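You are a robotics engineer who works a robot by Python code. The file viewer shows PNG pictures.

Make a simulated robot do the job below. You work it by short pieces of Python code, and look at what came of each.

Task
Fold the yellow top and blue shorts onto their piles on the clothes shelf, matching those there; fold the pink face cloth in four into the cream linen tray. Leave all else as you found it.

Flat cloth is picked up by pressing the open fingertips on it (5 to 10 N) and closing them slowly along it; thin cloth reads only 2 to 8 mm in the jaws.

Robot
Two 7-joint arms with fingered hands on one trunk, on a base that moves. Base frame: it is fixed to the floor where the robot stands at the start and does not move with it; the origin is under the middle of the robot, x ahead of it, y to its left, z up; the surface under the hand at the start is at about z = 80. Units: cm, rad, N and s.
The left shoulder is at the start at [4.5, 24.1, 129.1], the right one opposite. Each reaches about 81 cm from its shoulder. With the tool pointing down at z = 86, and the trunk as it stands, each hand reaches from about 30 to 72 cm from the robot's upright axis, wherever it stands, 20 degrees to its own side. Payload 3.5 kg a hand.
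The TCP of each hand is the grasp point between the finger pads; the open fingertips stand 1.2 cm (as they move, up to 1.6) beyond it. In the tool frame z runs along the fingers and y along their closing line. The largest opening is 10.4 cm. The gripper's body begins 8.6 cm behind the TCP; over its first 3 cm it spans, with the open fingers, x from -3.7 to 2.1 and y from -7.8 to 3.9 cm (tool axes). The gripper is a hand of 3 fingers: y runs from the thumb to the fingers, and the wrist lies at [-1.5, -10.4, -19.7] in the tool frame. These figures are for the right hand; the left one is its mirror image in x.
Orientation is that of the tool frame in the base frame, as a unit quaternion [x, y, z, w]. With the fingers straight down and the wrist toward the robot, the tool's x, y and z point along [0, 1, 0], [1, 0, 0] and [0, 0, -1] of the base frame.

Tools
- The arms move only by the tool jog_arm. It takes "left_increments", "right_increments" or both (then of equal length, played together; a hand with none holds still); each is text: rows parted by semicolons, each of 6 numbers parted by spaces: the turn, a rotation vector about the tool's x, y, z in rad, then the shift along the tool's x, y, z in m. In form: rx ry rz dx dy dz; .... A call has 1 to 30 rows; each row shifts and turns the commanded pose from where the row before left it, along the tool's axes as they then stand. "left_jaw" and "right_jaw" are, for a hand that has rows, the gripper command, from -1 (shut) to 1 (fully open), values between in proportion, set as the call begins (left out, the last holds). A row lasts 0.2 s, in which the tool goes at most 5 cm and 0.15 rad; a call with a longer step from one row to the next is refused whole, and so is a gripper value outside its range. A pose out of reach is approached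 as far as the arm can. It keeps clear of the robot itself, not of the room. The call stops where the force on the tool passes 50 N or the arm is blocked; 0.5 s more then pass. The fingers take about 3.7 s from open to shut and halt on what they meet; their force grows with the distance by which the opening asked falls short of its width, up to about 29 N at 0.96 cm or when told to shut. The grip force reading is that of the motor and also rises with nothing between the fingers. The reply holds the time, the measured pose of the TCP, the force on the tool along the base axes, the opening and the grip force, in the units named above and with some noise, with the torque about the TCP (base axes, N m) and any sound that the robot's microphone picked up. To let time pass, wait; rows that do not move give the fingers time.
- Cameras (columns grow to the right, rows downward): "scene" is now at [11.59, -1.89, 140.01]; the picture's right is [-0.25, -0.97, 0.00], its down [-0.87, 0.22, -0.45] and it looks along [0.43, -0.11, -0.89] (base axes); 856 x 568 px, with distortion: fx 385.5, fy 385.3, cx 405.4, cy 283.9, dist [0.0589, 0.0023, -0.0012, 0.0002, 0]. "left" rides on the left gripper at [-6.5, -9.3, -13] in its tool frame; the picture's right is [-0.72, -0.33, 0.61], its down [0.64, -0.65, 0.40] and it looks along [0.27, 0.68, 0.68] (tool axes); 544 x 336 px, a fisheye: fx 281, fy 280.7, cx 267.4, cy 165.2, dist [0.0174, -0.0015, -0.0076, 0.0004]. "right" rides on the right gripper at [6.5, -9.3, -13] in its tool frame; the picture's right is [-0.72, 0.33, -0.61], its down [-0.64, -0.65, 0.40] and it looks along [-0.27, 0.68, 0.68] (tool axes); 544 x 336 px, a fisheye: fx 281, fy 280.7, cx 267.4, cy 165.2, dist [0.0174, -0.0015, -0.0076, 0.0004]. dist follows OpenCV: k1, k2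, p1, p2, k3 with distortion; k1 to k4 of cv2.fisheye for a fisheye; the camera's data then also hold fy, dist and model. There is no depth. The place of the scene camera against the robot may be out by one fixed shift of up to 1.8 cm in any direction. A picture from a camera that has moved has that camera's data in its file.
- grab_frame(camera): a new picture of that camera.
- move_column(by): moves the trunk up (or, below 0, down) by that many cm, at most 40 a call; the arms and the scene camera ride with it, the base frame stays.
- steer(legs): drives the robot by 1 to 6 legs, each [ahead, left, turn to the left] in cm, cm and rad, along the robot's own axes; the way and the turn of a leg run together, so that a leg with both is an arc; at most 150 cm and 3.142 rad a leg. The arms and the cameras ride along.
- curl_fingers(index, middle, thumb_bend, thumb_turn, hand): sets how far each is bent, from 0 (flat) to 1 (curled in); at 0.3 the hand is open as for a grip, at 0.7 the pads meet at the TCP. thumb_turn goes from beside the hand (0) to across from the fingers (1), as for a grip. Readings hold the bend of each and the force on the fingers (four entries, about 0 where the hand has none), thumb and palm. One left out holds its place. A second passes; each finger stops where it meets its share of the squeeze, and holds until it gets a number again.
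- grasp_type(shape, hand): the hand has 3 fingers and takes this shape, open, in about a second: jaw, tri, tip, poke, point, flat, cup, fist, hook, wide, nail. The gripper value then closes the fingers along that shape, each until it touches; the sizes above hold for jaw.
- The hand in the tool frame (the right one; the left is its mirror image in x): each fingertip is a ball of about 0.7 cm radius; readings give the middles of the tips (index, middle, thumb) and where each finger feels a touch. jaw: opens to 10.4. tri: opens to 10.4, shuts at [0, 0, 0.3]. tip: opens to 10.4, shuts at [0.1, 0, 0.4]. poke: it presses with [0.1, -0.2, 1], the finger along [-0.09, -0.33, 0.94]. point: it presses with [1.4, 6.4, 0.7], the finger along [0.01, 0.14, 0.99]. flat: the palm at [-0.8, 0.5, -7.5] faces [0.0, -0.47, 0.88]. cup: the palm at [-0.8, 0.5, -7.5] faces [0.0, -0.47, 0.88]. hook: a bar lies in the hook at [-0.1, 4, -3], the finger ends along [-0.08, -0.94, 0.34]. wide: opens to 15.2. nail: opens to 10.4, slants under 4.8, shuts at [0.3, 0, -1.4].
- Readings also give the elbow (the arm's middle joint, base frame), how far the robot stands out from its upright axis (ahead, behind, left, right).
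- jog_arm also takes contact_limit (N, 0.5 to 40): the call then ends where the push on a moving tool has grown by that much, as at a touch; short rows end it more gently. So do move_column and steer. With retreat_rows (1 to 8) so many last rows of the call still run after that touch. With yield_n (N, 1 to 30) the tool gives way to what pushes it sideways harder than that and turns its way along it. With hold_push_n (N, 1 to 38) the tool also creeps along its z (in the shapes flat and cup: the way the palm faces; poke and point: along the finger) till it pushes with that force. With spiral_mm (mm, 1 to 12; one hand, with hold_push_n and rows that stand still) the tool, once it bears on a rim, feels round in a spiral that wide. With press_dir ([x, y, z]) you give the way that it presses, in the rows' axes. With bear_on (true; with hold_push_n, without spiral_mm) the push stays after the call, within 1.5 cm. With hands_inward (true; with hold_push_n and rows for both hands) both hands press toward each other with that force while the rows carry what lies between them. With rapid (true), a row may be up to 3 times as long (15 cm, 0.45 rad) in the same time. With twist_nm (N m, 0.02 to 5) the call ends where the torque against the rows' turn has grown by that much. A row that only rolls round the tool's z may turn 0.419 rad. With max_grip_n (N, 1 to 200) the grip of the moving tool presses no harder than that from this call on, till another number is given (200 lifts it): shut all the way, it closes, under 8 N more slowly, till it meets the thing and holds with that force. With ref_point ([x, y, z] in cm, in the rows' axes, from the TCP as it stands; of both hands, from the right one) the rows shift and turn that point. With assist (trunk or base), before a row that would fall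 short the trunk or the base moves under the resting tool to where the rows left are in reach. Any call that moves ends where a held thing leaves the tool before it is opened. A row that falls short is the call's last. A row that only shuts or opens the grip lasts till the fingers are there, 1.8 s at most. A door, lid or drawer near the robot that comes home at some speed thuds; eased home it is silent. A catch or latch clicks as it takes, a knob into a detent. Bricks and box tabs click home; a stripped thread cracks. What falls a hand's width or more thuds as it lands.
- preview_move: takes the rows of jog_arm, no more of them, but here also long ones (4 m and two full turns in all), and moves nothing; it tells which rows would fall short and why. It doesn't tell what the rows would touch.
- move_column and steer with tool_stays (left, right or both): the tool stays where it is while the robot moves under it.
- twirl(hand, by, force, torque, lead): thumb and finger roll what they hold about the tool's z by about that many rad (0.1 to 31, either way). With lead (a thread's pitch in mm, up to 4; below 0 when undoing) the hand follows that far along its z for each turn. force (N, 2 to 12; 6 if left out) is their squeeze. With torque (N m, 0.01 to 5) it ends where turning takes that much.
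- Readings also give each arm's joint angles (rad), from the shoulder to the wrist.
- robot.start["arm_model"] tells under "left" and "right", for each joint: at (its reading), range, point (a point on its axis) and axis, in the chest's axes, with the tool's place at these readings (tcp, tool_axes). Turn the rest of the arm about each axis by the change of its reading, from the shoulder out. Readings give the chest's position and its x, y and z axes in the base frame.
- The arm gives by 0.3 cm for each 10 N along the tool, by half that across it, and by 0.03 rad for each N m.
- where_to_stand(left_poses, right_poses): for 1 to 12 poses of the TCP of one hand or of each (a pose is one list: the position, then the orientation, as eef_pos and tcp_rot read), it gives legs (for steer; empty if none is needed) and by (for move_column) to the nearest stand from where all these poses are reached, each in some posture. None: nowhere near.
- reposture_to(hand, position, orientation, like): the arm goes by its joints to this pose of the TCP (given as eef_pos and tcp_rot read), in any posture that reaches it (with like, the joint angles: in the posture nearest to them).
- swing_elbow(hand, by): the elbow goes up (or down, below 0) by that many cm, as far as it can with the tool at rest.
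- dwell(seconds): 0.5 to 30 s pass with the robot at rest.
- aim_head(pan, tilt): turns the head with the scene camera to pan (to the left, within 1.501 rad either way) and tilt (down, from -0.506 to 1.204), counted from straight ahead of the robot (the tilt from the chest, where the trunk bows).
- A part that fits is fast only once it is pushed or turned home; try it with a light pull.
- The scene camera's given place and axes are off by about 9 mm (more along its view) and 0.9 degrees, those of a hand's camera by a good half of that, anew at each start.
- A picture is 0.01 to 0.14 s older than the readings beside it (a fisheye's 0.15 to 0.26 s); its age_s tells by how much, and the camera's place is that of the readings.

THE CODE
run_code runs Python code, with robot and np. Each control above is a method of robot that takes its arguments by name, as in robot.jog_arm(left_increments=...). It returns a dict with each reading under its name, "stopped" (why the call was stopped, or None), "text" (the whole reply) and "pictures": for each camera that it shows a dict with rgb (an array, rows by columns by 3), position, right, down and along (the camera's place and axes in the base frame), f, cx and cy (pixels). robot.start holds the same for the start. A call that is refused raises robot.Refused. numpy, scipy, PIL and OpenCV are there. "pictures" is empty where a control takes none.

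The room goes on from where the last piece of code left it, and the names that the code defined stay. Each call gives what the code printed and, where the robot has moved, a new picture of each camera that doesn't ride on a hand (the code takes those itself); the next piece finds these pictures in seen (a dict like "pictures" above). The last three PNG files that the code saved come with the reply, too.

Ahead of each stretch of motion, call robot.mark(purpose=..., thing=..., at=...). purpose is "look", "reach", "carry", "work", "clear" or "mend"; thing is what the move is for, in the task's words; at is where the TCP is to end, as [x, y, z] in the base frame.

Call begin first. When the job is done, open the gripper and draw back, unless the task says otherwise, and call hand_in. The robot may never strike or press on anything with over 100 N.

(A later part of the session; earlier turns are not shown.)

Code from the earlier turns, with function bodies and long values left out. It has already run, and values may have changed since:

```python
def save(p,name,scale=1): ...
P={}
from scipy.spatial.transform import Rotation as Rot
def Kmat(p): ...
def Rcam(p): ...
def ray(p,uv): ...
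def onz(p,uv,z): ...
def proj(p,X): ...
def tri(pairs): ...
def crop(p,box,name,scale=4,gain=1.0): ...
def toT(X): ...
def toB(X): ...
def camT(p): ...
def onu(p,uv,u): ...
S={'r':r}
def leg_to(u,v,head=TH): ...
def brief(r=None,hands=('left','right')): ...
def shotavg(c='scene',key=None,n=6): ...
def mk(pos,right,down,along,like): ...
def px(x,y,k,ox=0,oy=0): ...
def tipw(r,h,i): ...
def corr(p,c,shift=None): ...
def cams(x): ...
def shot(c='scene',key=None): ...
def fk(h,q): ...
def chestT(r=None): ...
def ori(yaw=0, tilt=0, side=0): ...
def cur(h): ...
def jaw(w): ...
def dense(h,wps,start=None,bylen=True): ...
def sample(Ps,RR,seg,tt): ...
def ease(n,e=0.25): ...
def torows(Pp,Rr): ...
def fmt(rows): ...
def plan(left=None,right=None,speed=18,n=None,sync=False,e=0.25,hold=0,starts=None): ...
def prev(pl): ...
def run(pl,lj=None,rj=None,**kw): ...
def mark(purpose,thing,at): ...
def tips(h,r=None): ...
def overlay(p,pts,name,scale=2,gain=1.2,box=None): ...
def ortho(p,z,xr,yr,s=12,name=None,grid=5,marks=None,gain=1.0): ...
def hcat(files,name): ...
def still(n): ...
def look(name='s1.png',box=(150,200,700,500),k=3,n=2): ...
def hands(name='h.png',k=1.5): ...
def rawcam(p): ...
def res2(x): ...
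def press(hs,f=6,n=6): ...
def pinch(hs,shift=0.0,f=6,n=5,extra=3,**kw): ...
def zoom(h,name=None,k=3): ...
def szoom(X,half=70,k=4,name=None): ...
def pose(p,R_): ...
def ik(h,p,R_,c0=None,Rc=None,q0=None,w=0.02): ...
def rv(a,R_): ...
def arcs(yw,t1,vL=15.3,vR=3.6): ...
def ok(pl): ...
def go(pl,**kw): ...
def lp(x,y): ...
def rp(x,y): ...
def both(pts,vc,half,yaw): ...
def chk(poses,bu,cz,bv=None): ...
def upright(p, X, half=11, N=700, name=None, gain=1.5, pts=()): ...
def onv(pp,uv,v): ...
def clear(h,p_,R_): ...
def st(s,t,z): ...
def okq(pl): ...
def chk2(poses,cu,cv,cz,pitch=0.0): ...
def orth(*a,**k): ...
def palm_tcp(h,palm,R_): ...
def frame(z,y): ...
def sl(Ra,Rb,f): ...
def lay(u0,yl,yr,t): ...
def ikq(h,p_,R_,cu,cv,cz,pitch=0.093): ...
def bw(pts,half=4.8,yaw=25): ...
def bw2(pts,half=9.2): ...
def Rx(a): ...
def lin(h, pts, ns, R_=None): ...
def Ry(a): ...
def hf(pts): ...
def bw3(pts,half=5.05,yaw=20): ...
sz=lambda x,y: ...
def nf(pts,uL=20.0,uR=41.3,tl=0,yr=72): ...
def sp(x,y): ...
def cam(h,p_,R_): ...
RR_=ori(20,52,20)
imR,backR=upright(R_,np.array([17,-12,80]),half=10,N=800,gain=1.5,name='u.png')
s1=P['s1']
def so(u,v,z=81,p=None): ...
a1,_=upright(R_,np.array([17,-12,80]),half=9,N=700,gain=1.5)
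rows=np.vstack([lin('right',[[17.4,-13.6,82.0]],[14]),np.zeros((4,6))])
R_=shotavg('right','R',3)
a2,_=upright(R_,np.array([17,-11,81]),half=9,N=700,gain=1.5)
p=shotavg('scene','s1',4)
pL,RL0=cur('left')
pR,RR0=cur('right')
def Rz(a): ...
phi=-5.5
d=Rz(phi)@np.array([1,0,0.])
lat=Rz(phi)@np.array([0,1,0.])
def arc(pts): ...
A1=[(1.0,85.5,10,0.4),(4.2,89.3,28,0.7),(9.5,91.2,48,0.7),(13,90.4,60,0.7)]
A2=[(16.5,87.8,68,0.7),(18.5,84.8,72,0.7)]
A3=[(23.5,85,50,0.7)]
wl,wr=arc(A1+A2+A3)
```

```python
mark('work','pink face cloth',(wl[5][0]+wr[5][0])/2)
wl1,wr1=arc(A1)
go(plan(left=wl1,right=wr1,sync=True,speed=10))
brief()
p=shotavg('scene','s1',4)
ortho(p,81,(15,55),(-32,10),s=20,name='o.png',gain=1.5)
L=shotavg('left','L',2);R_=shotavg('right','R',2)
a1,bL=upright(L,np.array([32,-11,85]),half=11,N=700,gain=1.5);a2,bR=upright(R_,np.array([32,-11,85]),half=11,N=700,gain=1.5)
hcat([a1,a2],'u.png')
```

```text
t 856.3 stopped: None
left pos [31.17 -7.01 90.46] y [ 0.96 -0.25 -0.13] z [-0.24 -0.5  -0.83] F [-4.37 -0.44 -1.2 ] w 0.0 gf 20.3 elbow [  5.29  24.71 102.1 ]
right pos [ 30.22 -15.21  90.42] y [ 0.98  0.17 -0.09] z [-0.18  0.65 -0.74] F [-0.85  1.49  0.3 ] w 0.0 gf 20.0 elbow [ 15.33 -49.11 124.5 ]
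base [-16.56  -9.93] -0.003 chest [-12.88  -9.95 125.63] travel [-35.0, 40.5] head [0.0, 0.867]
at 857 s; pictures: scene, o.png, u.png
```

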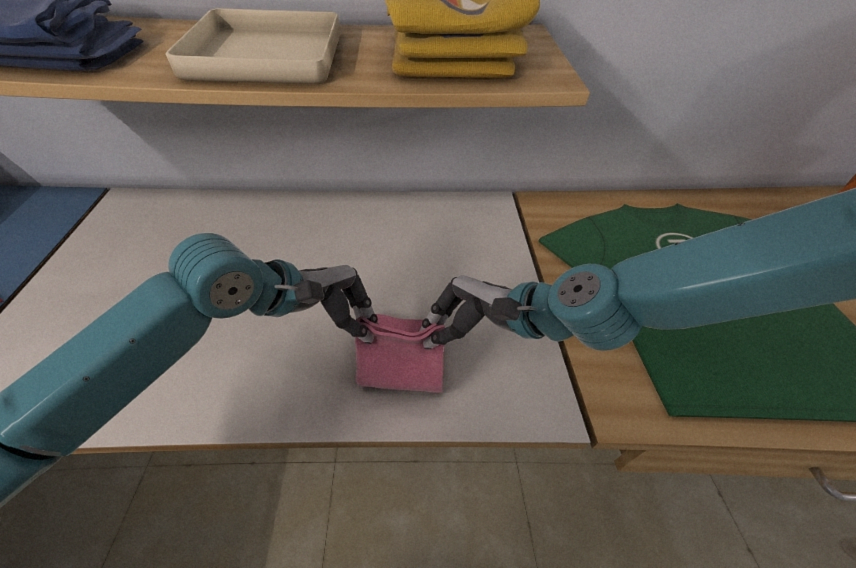

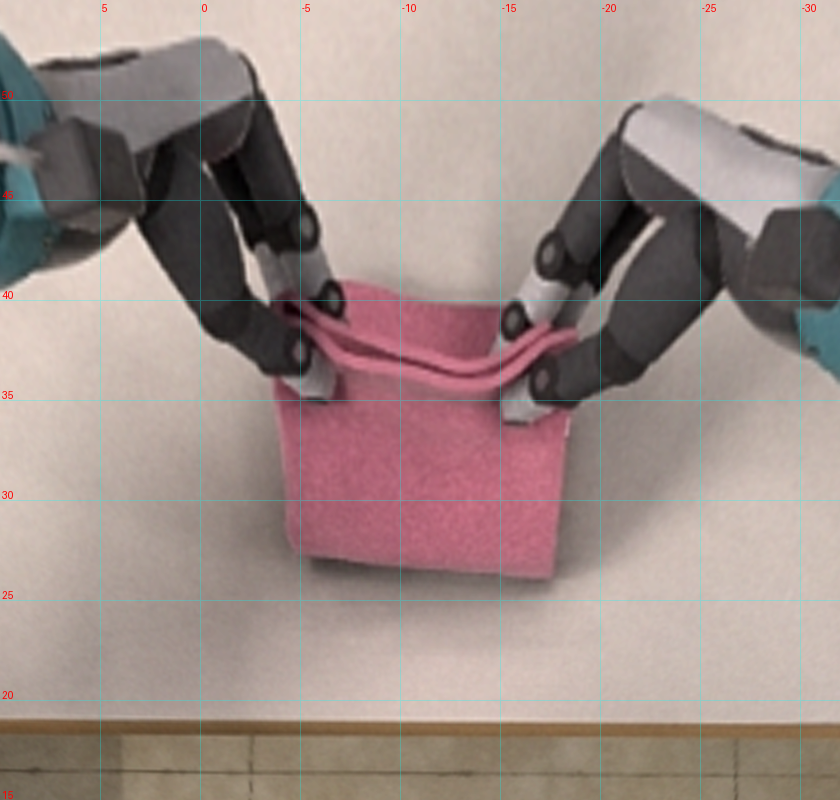

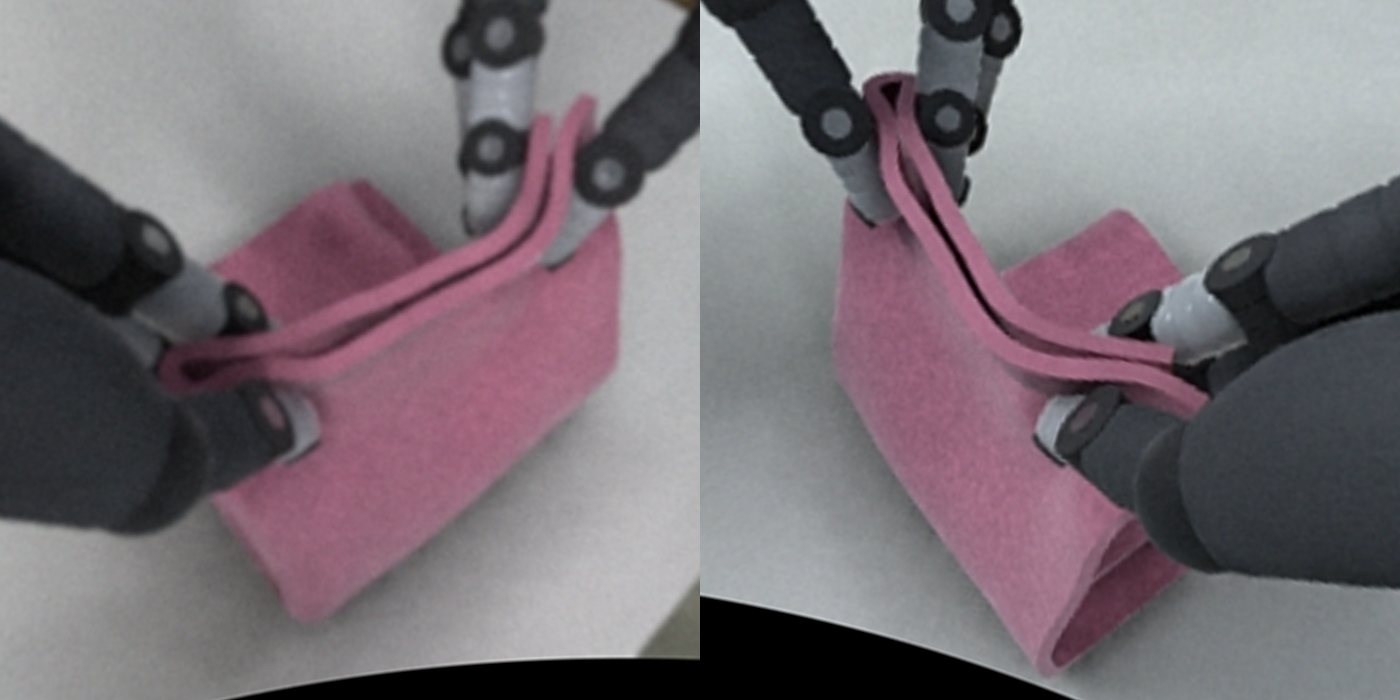

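```python
s1=P['s1']
print('right outer corner',tri([(L,bL(590,97)),(s1,so(38.4,-18.8))]))
print('right inner corner',tri([(L,bL(545,115)),(R_,bR(1172-700,350)),(s1,so(38.7,-17.3))]))
print('left crease corner',tri([(L,bL(165,368)),(R_,bR(888-700,75))]))
print('front right',tri([(R_,bR(1045-700,672)),(s1,so(26.3,-17.5))]))
print('front left',tri([(L,bL(305,618)),(s1,so(27.5,-4.6))]))
print('far right lower',tri([(L,bL(365,182)),(P['s1'],so(38.8,-18.8))]))
print(tips('left'),tips('right'))
```

```text
right outer corner (array([ 30.16, -17.24,  92.67]), [0.04, 0.04])
right inner corner (array([ 30.54, -16.08,  92.56]), [0.02, 0.01, 0.02])
left crease corner (array([31.55, -5.48, 92.45]), [0.11, 0.11])
front right (array([ 25.85, -17.43,  81.89]), [0.03, 0.03])
front left (array([27.59, -4.66, 80.89]), [0.08, 0.08])
far right lower (array([ 39.19, -18.86,  80.22]), [0.14, 0.14])
[[31.07 -7.83 90.53]
 [31.32 -6.1  89.48]
 [29.79 -6.85 90.34]] [[ 30.26 -14.48  90.43]
 [ 30.22 -15.9   89.26]
 [ 29.02 -15.24  90.11]]
at 857 s; pictures: none, as the robot has not moved
```

```python
def Qa(a): return Rot.from_rotvec(lat*np.radians(a)).as_matrix()
mark('work','pink face cloth',[37.4,-11.8,84.8])
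wl=[([35.4,-7.35,88.2],Qa(68)@RL0),([38.0,-7.6,85.0],Qa(72)@RL0)]
wr=[([34.3,-15.65,88.1],Qa(68)@RR0),([36.7,-15.95,84.7],Qa(72)@RR0)]
print(okq(plan(left=wl+[([43,-8.1,85.2],Qa(50)@RL0)],right=wr+[([41.7,-16.4,85],Qa(50)@RR0)],sync=True,speed=8)))
go(plan(left=wl,right=wr,sync=True,speed=7))
brief()
p=shotavg('scene','s1',4)
ortho(p,82,(20,52),(-28,4),s=25,name='o.png',gain=1.5)
L=shotavg('left','L',2);R_=shotavg('right','R',2)
a1,bL=upright(L,np.array([35,-12,83]),half=10,N=700,gain=1.5);a2,bR=upright(R_,np.array([35,-12,83]),half=10,N=700,gain=1.5)
hcat([a1,a2],'u.png')
```

```text
True
t 858.7 stopped: None
left pos [38.01 -7.63 85.1 ] y [ 0.91 -0.24 -0.33] z [-0.4  -0.48 -0.78] F [-5.67 -1.74 -1.  ] w 0.0 gf 19.8 elbow [ 11.45  17.87 105.1 ]
right pos [ 36.68 -15.83  84.69] y [ 0.94  0.18 -0.29] z [-0.33  0.66 -0.67] F [-0.61  3.76  0.8 ] w 0.0 gf 20.2 elbow [ 15.73 -45.68 116.8 ]
base [-16.56  -9.93] -0.003 chest [-12.83  -9.96 125.55] travel [-35.0, 40.5] head [0.0, 0.867]
at 859 s; pictures: scene, o.png, u.png
```

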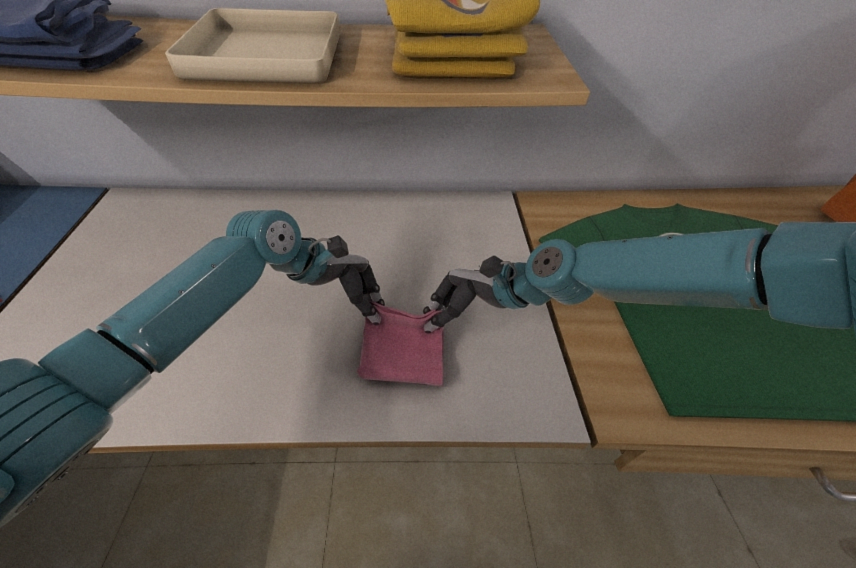

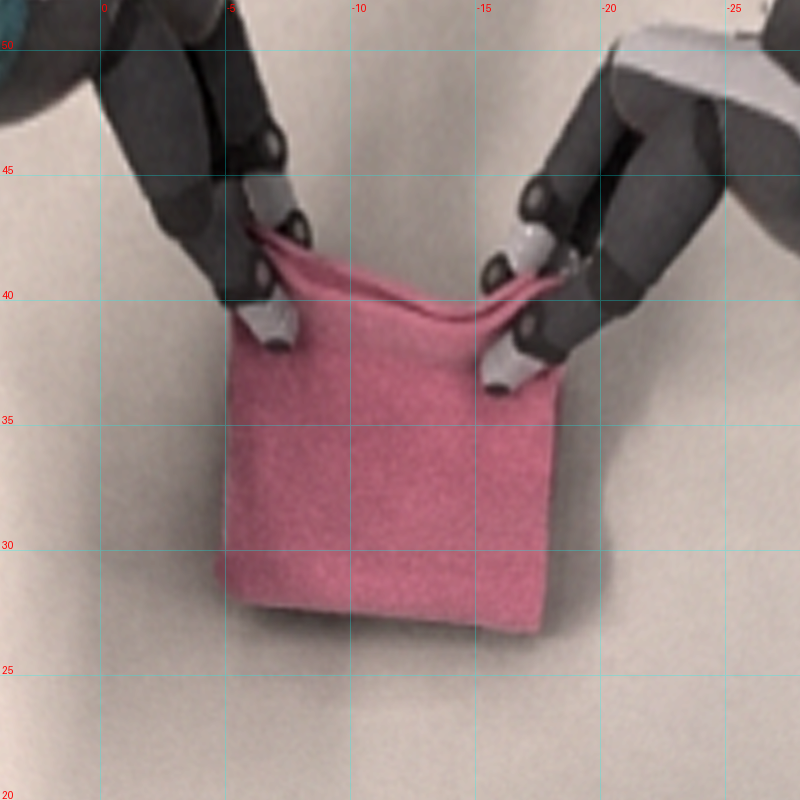

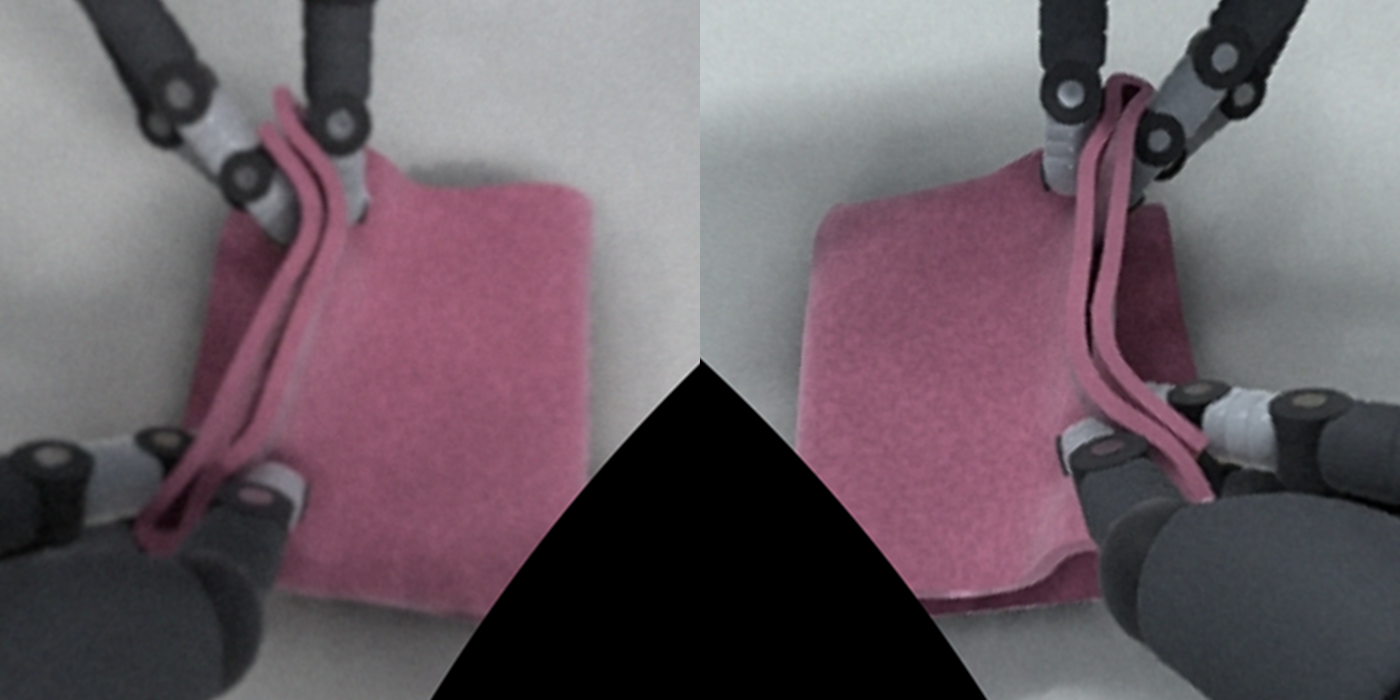

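```python
brief()
print('far edge (left cam)',onz(L,bL(224,228),81.2),onz(L,bL(186,420),81.2))
print('far edge (right cam)',onz(R_,bR(1165-700,206),81.8),onz(R_,bR(1197-700,378),81.2))
print('front (left cam)',onz(L,bL(592,205),82.3),onz(L,bL(585,470),82.3))
print('corners held',tri([(L,bL(281,88)),(P['s1'],so(40.9,-18.5,82,P['s1']))]),tri([(L,bL(150,540)),(R_,bR(1128-700,78))]))
```

```text
t 858.7 stopped: None
left pos [38.01 -7.63 85.1 ] y [ 0.91 -0.24 -0.33] z [-0.4  -0.48 -0.78] F [-5.67 -1.74 -1.  ] w 0.0 gf 19.8 elbow [ 11.45  17.87 105.1 ]
right pos [ 36.68 -15.83  84.69] y [ 0.94  0.18 -0.29] z [-0.33  0.66 -0.67] F [-0.61  3.76  0.8 ] w 0.0 gf 20.2 elbow [ 15.73 -45.68 116.8 ]
base [-16.56  -9.93] -0.003 chest [-12.83  -9.96 125.55] travel [-35.0, 40.5] head [0.0, 0.867]
far edge (left cam) [[ 39.43 -16.87  81.2 ]] [[ 39.88 -10.22  81.2 ]]
far edge (right cam) [[40.18 -6.63 81.8 ]] [[ 39.44 -12.93  81.2 ]]
front (left cam) [[ 27.45 -17.57  82.3 ]] [[28.33 -8.97 82.3 ]]
corners held (array([ 37.09, -17.84,  86.94]), [0.04, 0.04]) (array([38.63, -6.14, 87.07]), [0.19, 0.19])
at 859 s; pictures: none, as the robot has not moved
```

```python
mark('clear','pink face cloth',[42,-12.2,85.3])
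wl=[([38.6,-7.7,85.1],Qa(70)@RL0),([43,-8.1,85.5],Qa(52)@RL0)]
wr=[([37.3,-16.0,84.8],Qa(70)@RR0),([41.7,-16.4,85.1],Qa(52)@RR0)]
go(plan(left=wl,right=wr,sync=True,n=9,e=0.35),lj=jaw(2.8),rj=jaw(2.8))
brief()
RP=ori(-6,30); Rrest=ori(15,30)
mark('reach','pink face cloth',[27.5,-11,90])
R1=cur('left')[1]; R2=cur('right')[1]
wl=[([43.5,-7.5,89],sl(R1,RP,0.1)),([37,-8,93],sl(R1,RP,0.55)),([27.5,-10.5,91],RP)]
wr=[([42,-18,89],sl(R2,Rrest,0.1)),([35,-27,95],sl(R2,Rrest,0.55)),([24,-35,99],Rrest)]
go(plan(left=wl,right=wr,sync=True,speed=16),lj=jaw(5.2),rj=jaw(6))
brief()
p=shotavg('scene','s1',4)
ortho(p,82,(20,52),(-28,4),s=25,name='o.png',gain=1.5)
L=shotavg('left','L',3)
a1,bL=upright(L,np.array([33,-12,82]),half=10,N=800,gain=1.5,name='u.png')
```

```text
t 861.0 stopped: None
left pos [43.06 -7.88 85.35] y [ 0.97 -0.24  0.01] z [-0.12 -0.5  -0.86] F [-3.34  2.5   0.  ] w 2.89 gf 0.2 elbow [ 10.46  17.89 104.1 ]
right pos [ 41.8  -16.58  85.01] y [0.98 0.17 0.04] z [-0.08  0.64 -0.77] F [-1.71 -0.83  0.5 ] w 3.0 gf 0.1 elbow [ 14.55 -45.96 114.1 ]
base [-16.56  -9.93] -0.003 chest [-12.84  -9.95 125.55] travel [-35.0, 40.5] head [0.0, 0.867]
t 864.1 stopped: None
left pos [ 27.52 -10.51  91.03] y [ 0.86 -0.09  0.5 ] z [ 0.5  -0.06 -0.86] F [-1.56  0.86  0.  ] w 5.07 gf 0.0 elbow [-2.95 17.75 96.3 ]
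right pos [ 24.01 -34.98  99.  ] y [0.83 0.23 0.5 ] z [ 0.48  0.13 -0.87] F [-0.95 -0.84  0.3 ] w 5.73 gf 0.1 elbow [ -4.59 -63.61 124.1 ]
base [-16.56  -9.93] -0.003 chest [-12.81  -9.95 125.54] travel [-35.0, 40.5] head [0.0, 0.867]
at 864 s; pictures: scene, o.png, u.png
```

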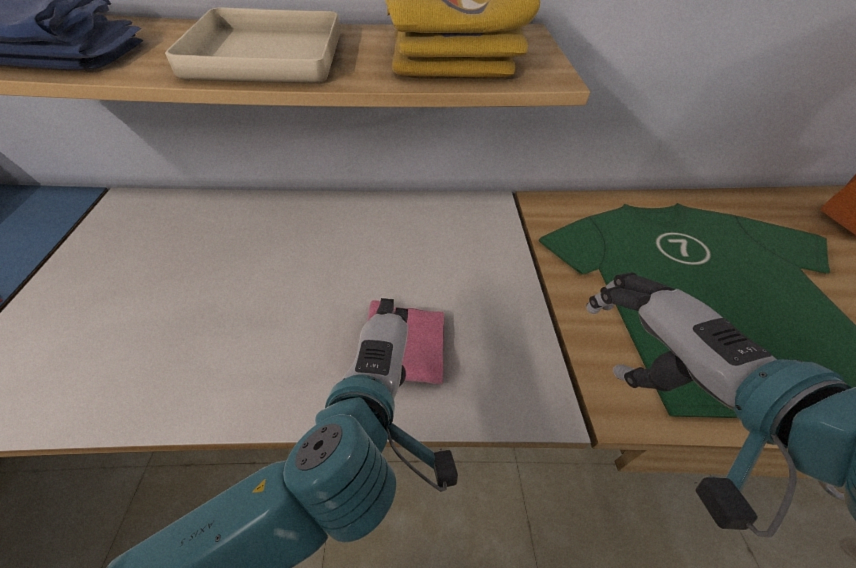

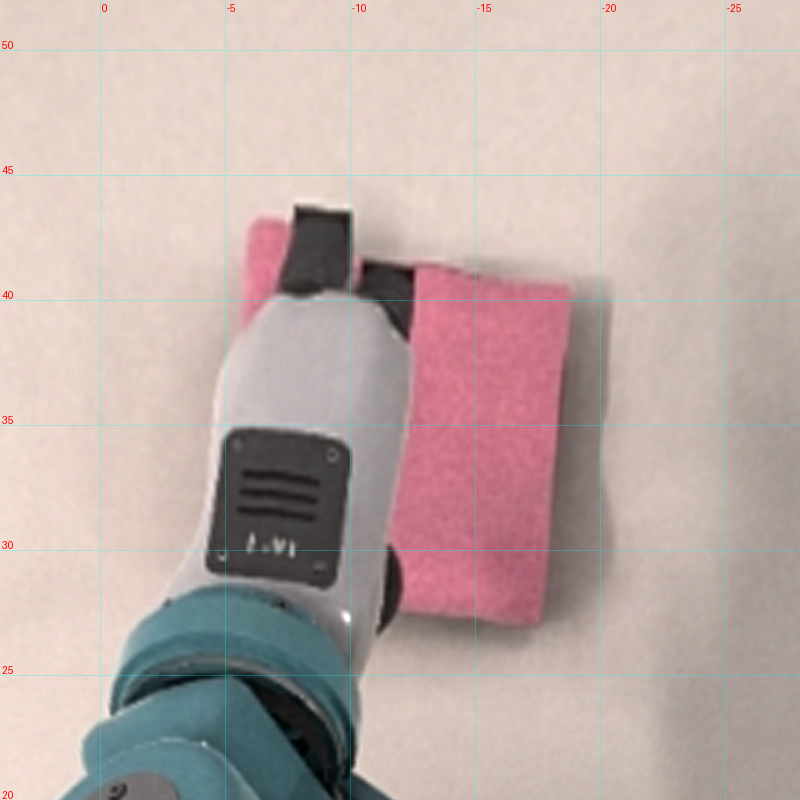

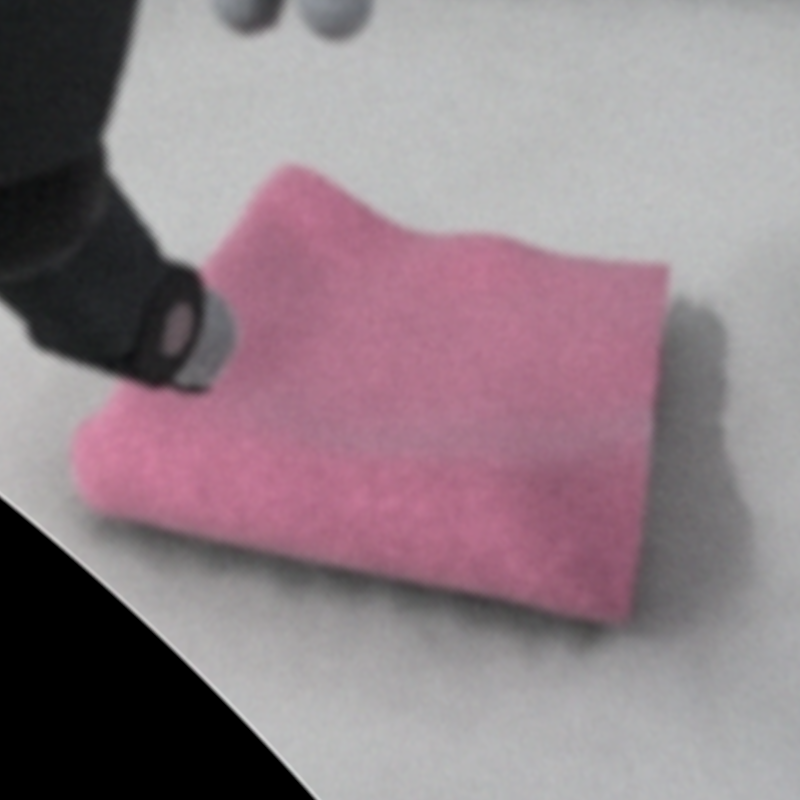

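```python
s1=P['s1']
R_=shotavg('right','R',4)
a2,bR=upright(R_,np.array([34,-13,82]),half=10,N=800,gain=1.6,name='u2.png')
print('far right top',tri([(L,bL(669,266)),(s1,so(40.5,-18.8,82))]))
print('far left top',tri([(L,bL(293,165)),(s1,so(43.3,-6.7,82))]))
print('front right',tri([(L,bL(630,620)),(s1,so(27.0,-17.6,82))]))
for z in (81.3,82): print(z,[onz(L,bL(x,y),z)[0] for x,y in [(100,512),(250,548),(400,577),(550,607)]], onz(L,bL(73,465),82))
```

```text
far right top (array([ 40.17, -18.75,  82.44]), [0.01, 0.01])
far left top (array([41.81, -6.99, 83.93]), [0.13, 0.13])
front right (array([ 27.36, -17.71,  81.29]), [0.03, 0.03])
81.3 [array([28.56, -5.8 , 81.3 ]), array([28.03, -9.51, 81.3 ]), array([ 27.73, -12.9 ,  81.3 ]), array([ 27.43, -16.1 ,  81.3 ])] [[29.27 -4.98 82.  ]]
82 [array([27.88, -6.21, 82.  ]), array([27.37, -9.76, 82.  ]), array([ 27.08, -13.01,  82.  ]), array([ 26.79, -16.08,  82.  ])] [[29.27 -4.98 82.  ]]
at 864 s; pictures: u2.png
```

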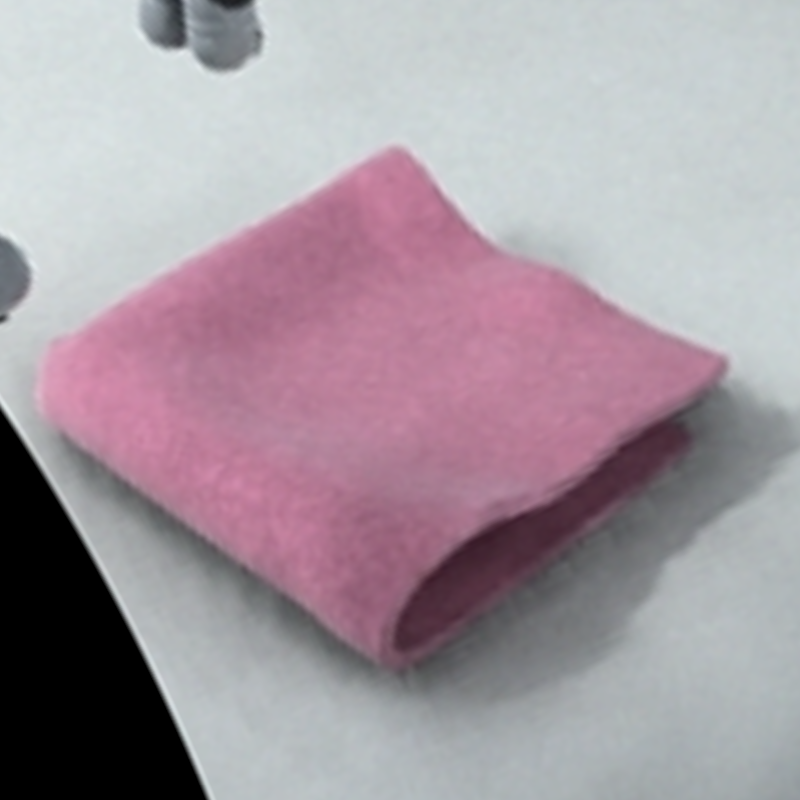

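```python
RP=ori(-5,22)
mark('reach','pink face cloth',[28.8,-11.4,82.3])
go(plan(left=[([28.2,-11.3,86],RP),([28.75,-11.4,82.3],RP)],speed=7),lj=jaw(4.3))
brief(hands=('left',)); print(tips('left'), S['r']['left_finger forces'])
L=shotavg('left','L',3);R_=shotavg('right','R',3)
a1,bL=upright(L,np.array([31,-12,82]),half=9,N=750,gain=1.5);a2,bR=upright(R_,np.array([32,-12,82.5]),half=9,N=750,gain=1.6)
hcat([a1,a2],'u.png')
```

```text
t 866.2 stopped: None
left pos [ 28.74 -11.29  82.31] y [ 0.92 -0.08  0.37] z [ 0.37 -0.03 -0.93] F [-2.63 -0.46  2.6 ] w 4.25 gf 0.2 elbow [-2.46 15.57 96.3 ]
base [-16.56  -9.93] -0.003 chest [-12.84  -9.95 125.57] travel [-35.0, 40.5] head [0.0, 0.867]
[[ 31.39 -12.22  82.95]
 [ 31.68 -10.46  83.05]
 [ 26.18 -11.11  81.  ]] [0.0, 0.0, 0.0, 0.1, 2.4, 0.1]
at 866 s; pictures: scene, u.png
```

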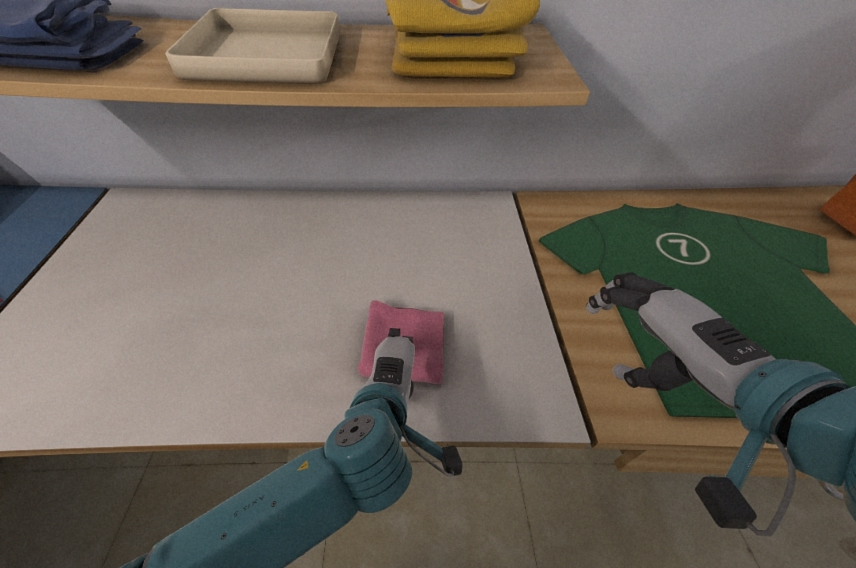

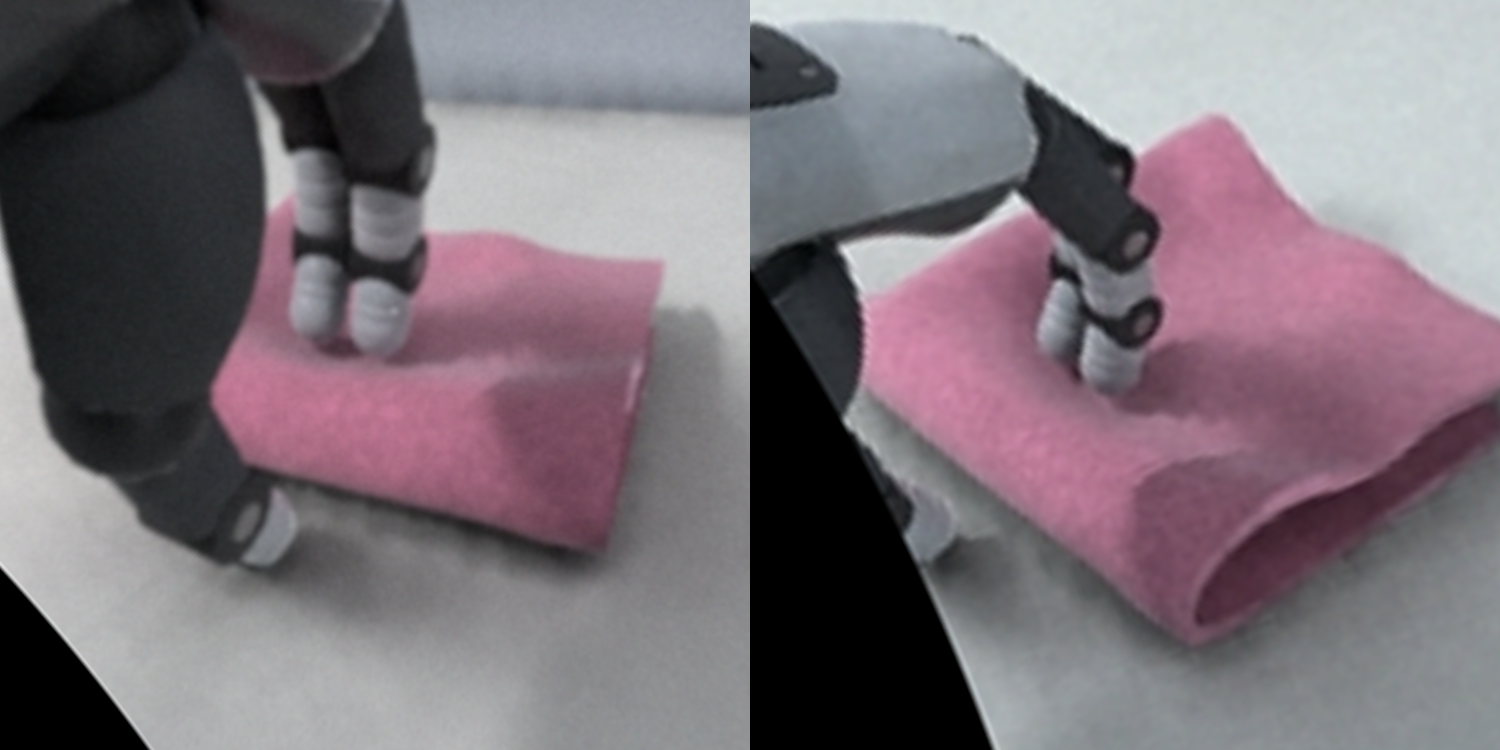

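```python
def seq(h,segs,hold=0):
    p0,R0_=cur(h); rows=[]
    for q,Q,n in segs:
        q=np.array(q,float); pp,Rp=p0,R0_
        for i in range(1,n+1):
            pn=p0+(q-p0)*i/n; Rn=sl(R0_,Q,i/n)
            rows.append([*Rot.from_matrix(Rp.T@Rn).as_rotvec(),*(Rp.T@(pn-pp)/100)]); pp,Rp=pn,Rn
        p0,R0_=q,Q
    return np.array(rows+[[0]*6]*hold)
mark('reach','pink face cloth',[30.4,-11.5,82.15])
rows=seq('left',[([29.25,-11.35,82.0],ori(-5,16),2),([30.4,-11.45,82.15],ori(-5,27),6)],hold=4)
go({'left':rows},lj=-1,max_grip_n=20)
brief(hands=('left',)); print(tips('left'), S['r']['left_finger forces'])
L=shotavg('left','L',3);R_=shotavg('right','R',3)
a1,bL=upright(L,np.array([31,-12,82]),half=9,N=750,gain=1.5);a2,bR=upright(R_,np.array([32,-12,82.5]),half=9,N=750,gain=1.6)
hcat([a1,a2],'u.png')
```

```text
t 869.1 stopped: None
left pos [ 30.39 -11.46  82.23] y [ 0.89 -0.08  0.46] z [ 0.45 -0.04 -0.89] F [-2.48 -0.29  2.9 ] w 0.0 gf 19.7 elbow [-2.47 15.35 96.3 ]
base [-16.56  -9.93] -0.003 chest [-12.85  -9.97 125.56] travel [-35.0, 40.5] head [0.0, 0.867]
[[ 31.07 -11.84  82.12]
 [ 31.33 -10.55  82.15]
 [ 29.59 -11.15  81.35]] [0.0, 0.0, 0.1, 0.0, 0.0, 0.0]
at 869 s; pictures: scene, u.png
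```

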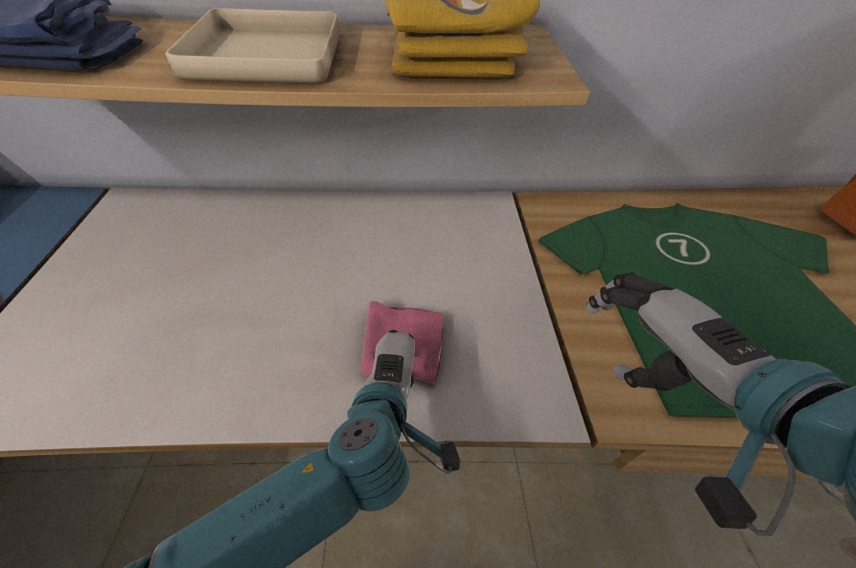

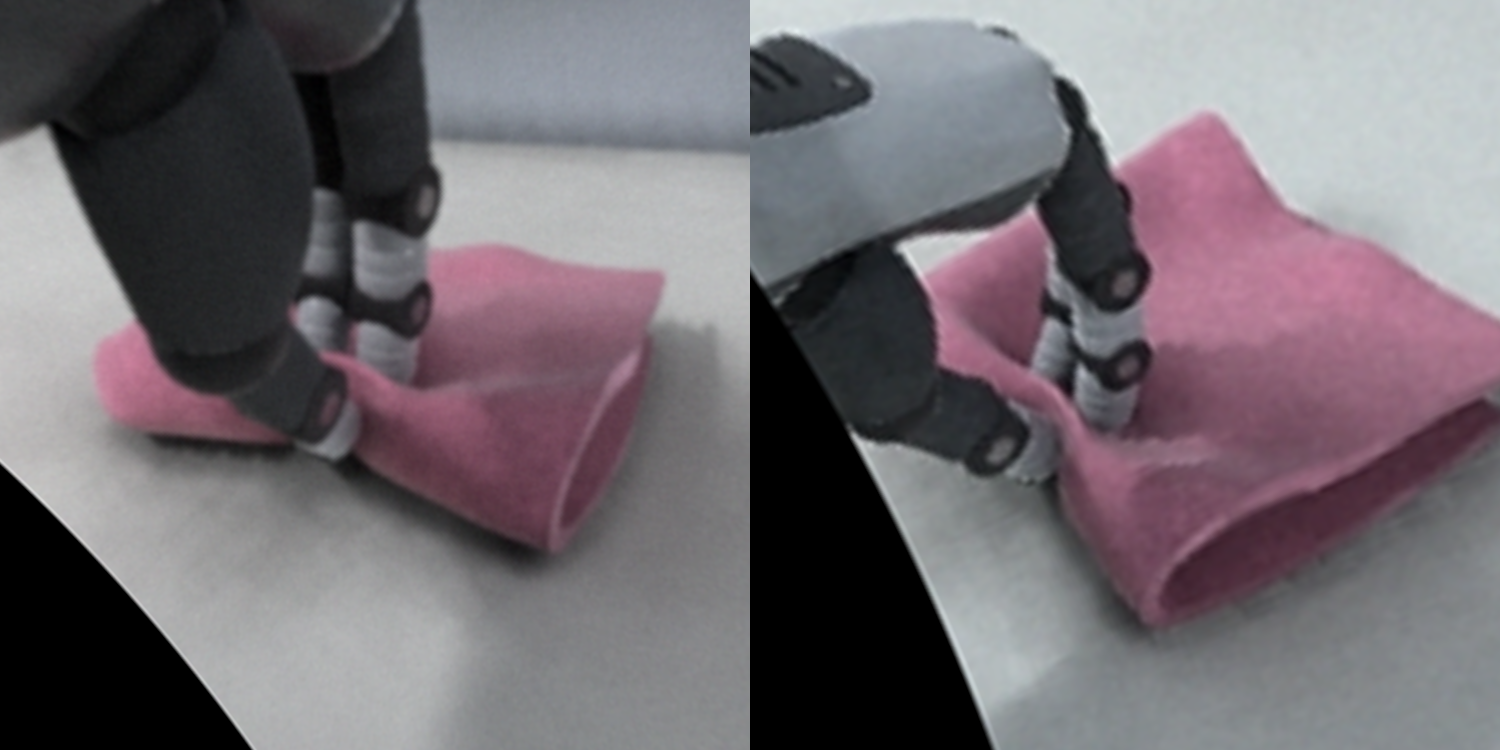

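```python
mark('carry','pink face cloth',[61,8.3,118.5])
go(plan(left=[([31.2,-11.5,85.5],ori(-5,30)),([33.5,-11.3,91.5],ori(-4,35)),([35,-9.5,98],ori(-2,40))],speed=9))
brief(hands=('left',)); print(tips('left'))
L=shotavg('left','L',3);R_=shotavg('right','R',3)
a1,bL=upright(L,np.array([37,-10,93]),half=11,N=750,gain=1.5);a2,bR=upright(R_,np.array([37,-10,93]),half=11,N=750,gain=1.6)
hcat([a1,a2],'u.png')
```

```text
t 872.0 stopped: None
left pos [35.04 -9.55 97.85] y [ 0.77 -0.03  0.64] z [ 0.64 -0.02 -0.77] F [-2.46 -0.61  0.1 ] w 0.0 gf 20.7 elbow [ 1.65 16.12 97.8 ]
base [-16.56  -9.93] -0.003 chest [-12.83  -9.95 125.57] travel [-35.0, 40.5] head [0.0, 0.867]
[[ 35.75 -10.14  97.91]
 [ 35.94  -8.59  97.97]
 [ 34.32  -9.39  96.78]]
at 873 s; pictures: scene, u.png
```

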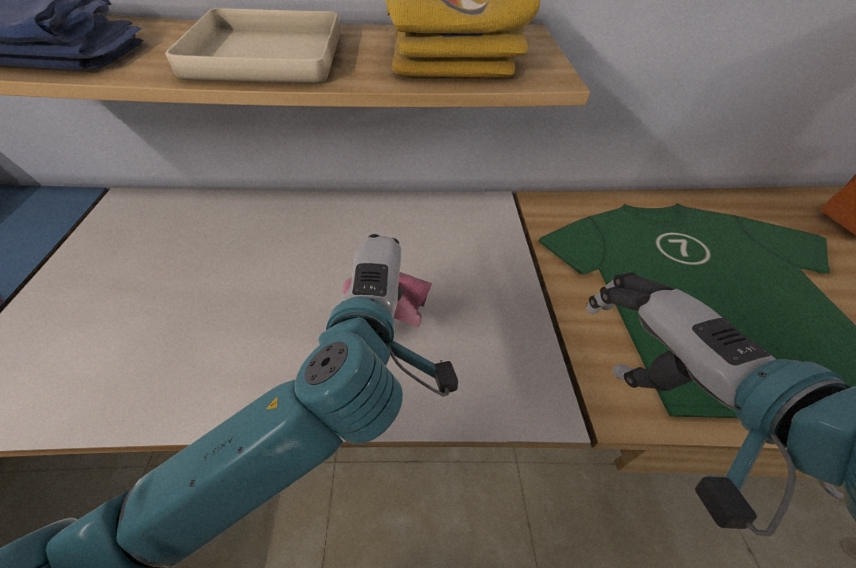

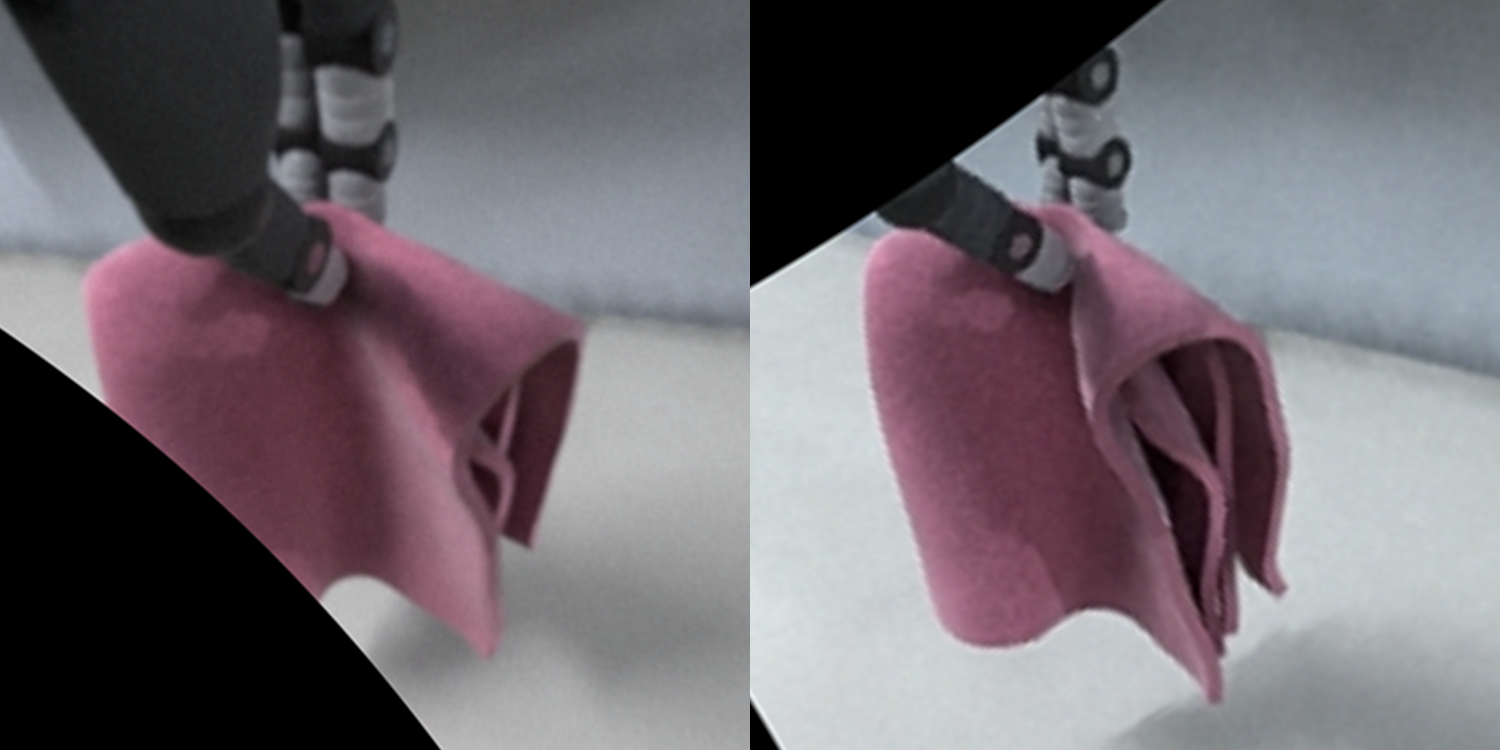

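```python
tcp=cur('left')[0]
for n_,a,b in [('bottom outer right corner',(490,657),(1215,700)),('top outer right corner',(531,546),(1283,594)),('fold right end',(575,338),(1215,338)),('flute apex bottom',(355,575),(1090,608)),('fold left end',(88,275),(872,250))]:
    X,e=tri([(L,bL(*a)),(R_,bR(b[0]-750,b[1]))]); print(n_,X,(X-tcp).round(1),e)
for cu,cv,cz in [(-2,-10,142),(1,-10,142),(1,-6,142),(1,-10,146)]:
    print((cu,cv,cz))
    for q,t in [([67,8.3,131],45),([60.5,8.3,118.5],35),([44,0,131],42)]:
        print('   ',q,ikq('left',q,ori(0,t),cu,cv,cz))
```

```text
bottom outer right corner [ 35.87 -14.22  84.22] [  0.8  -4.7 -13.6] [0.02, 0.02]
top outer right corner [ 38.24 -14.95  86.95] [  3.2  -5.4 -10.9] [0.01, 0.01]
fold right end [ 33.61 -15.51  96.16] [-1.4 -6.  -1.7] [0.09, 0.09]
flute apex bottom [36.26 -9.41 85.61] [  1.2   0.1 -12.2] [0.25, 0.25]
fold left end [32.93 -3.92 96.64] [-2.1  5.6 -1.2] [0.04, 0.04]
(-2, -10, 142)
    [67, 8.3, 131] (array([ 0.91,  0.22, -0.41,  1.52, -0.08, -0.88,  0.51]), 0.0, array([ 23.,  20., 124.]))
    [60.5, 8.3, 118.5] (array([ 0.63,  0.26, -0.41,  1.69, -0.11, -0.93,  0.54]), 0.0, array([ 17.,  21., 118.]))
    [44, 0, 131] (array([ 0.5 ,  0.03, -0.57,  2.4 , -0.45, -1.51,  0.4 ]), 0.0, array([ 14.,  13., 115.]))
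(1, -10, 142)
    [67, 8.3, 131] (array([ 0.84,  0.25, -0.4 ,  1.68, -0.09, -0.96,  0.51]), 0.0, array([ 25.,  20., 122.]))
    [60.5, 8.3, 118.5] (array([ 0.54,  0.28, -0.4 ,  1.82, -0.13, -0.99,  0.54]), 0.0, array([ 18.,  21., 117.]))
    [44, 0, 131] (array([ 0.55,  0.15, -0.71,  2.49, -0.47, -1.65,  0.53]), 0.2, array([ 18.,  17., 116.]))
(1, -6, 142)
    [67, 8.3, 131] (array([ 0.85,  0.15, -0.43,  1.65, -0.19, -0.99,  0.54]), 0.0, array([ 26.,  21., 122.]))
    [60.5, 8.3, 118.5] (array([ 0.56,  0.18, -0.44,  1.79, -0.23, -1.02,  0.56]), 0.0, array([ 19.,  22., 116.]))
    [44, 0, 131] (array([ 0.42, -0.12, -0.71,  2.41, -0.65, -1.52,  0.35]), 0.0, array([ 15.,  13., 114.]))
(1, -10, 146)
    [67, 8.3, 131] (array([ 0.75,  0.22, -0.38,  1.65, -0.15, -0.86,  0.52]), 0.0, array([ 23.,  20., 124.]))
    [60.5, 8.3, 118.5] (array([ 0.47,  0.24, -0.37,  1.75, -0.18, -0.87,  0.54]), 0.0, array([ 16.,  20., 119.]))
    [44, 0, 131] (array([ 0.27,  0.02, -0.6 ,  2.47, -0.56, -1.37,  0.39]), 0.0, array([ 11.,  13., 116.]))
at 873 s; pictures: none, as the robot has not moved
```

```python
go(plan(left=[([38,-2,107],ori(-1,40)),([41,8.3,115],ori(0,40))],speed=13))
print(S['r']['stopped'])
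S['r']=robot.move_column(by=18.5)
brief()
L=shotavg('left','L',2)
a1,bL=upright(L,cur('left')[0]+np.array([1,0,-6]),half=11,N=750,gain=1.5,name='u.png')
```

```text
None
t 878.8 stopped: None
left pos [ 41.02   8.35 133.37] y [0.76 0.   0.65] z [ 0.65  0.   -0.76] F [-2.79 -0.85 -0.1 ] w 0.0 gf 19.9 elbow [  4.97  20.34 120.8 ]
right pos [ 24.02 -35.   117.41] y [0.84 0.23 0.5 ] z [ 0.48  0.13 -0.87] F [-0.43 -1.05  0.6 ] w 5.73 gf 0.2 elbow [ -7.49 -63.42 140.  ]
base [-16.56  -9.93] -0.003 chest [-15.54  -9.95 144.02] travel [-53.5, 22.0] head [0.0, 0.867]
at 880 s; pictures: scene, u.png
```

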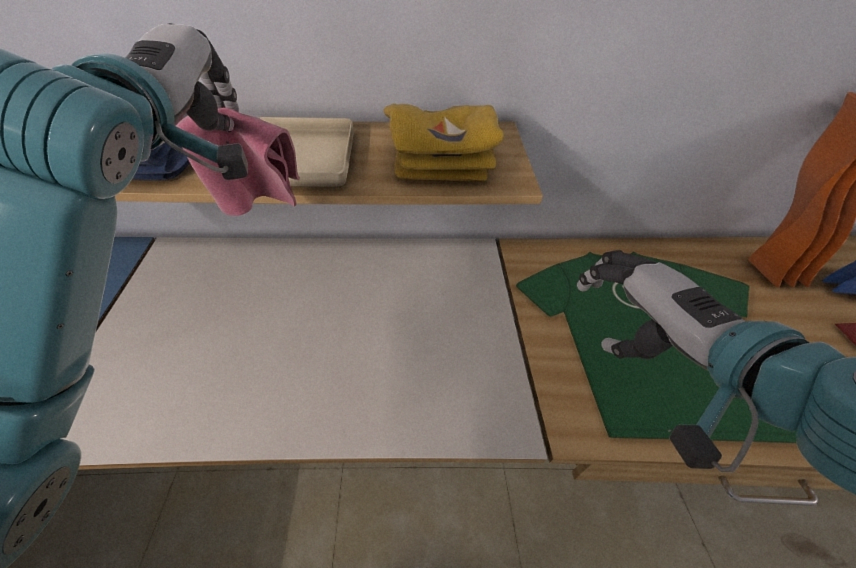

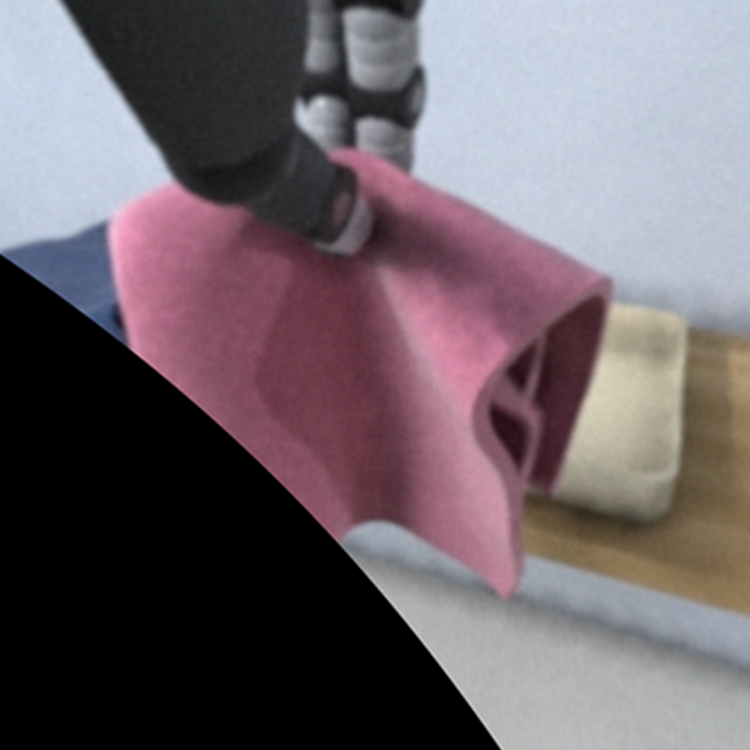

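```python
p=shotavg('scene','t0',4); Lt0=shotavg('left','Lt0',3)
S['r']=robot.steer(legs=[leg_to(-3,-10)])
brief()
p=shotavg('scene','t1',4)
tr=[[u,v,117.3] for u in (54.2,73.7) for v in (-1.6,18.2)]
L=shotavg('left','L',3)
a1=overlay(p,tr,None,3,1.4,box=(60,0,400,270)); a2=overlay(L,tr,None,1.7,1.4)
hcat([a1,a2],'u.png')
```

```text
t 882.3 stopped: None
left pos [ 54.45   8.56 133.47] y [0.76 0.   0.65] z [ 0.65  0.01 -0.76] F [-2.79  0.45  0.2 ] w 0.0 gf 20.0 elbow [ 18.51  20.42 120.8 ]
right pos [ 37.66 -34.86 117.51] y [0.83 0.23 0.5 ] z [ 0.48  0.13 -0.87] F [-0.3  -1.86  1.  ] w 5.73 gf 0.2 elbow [  6.31 -63.45 140.  ]
base [ -2.52 -10.22] -0.002 chest [ -2.02  -9.96 144.02] travel [-53.4, 22.0] head [0.0, 0.867]
at 885 s; pictures: scene, u.png
```

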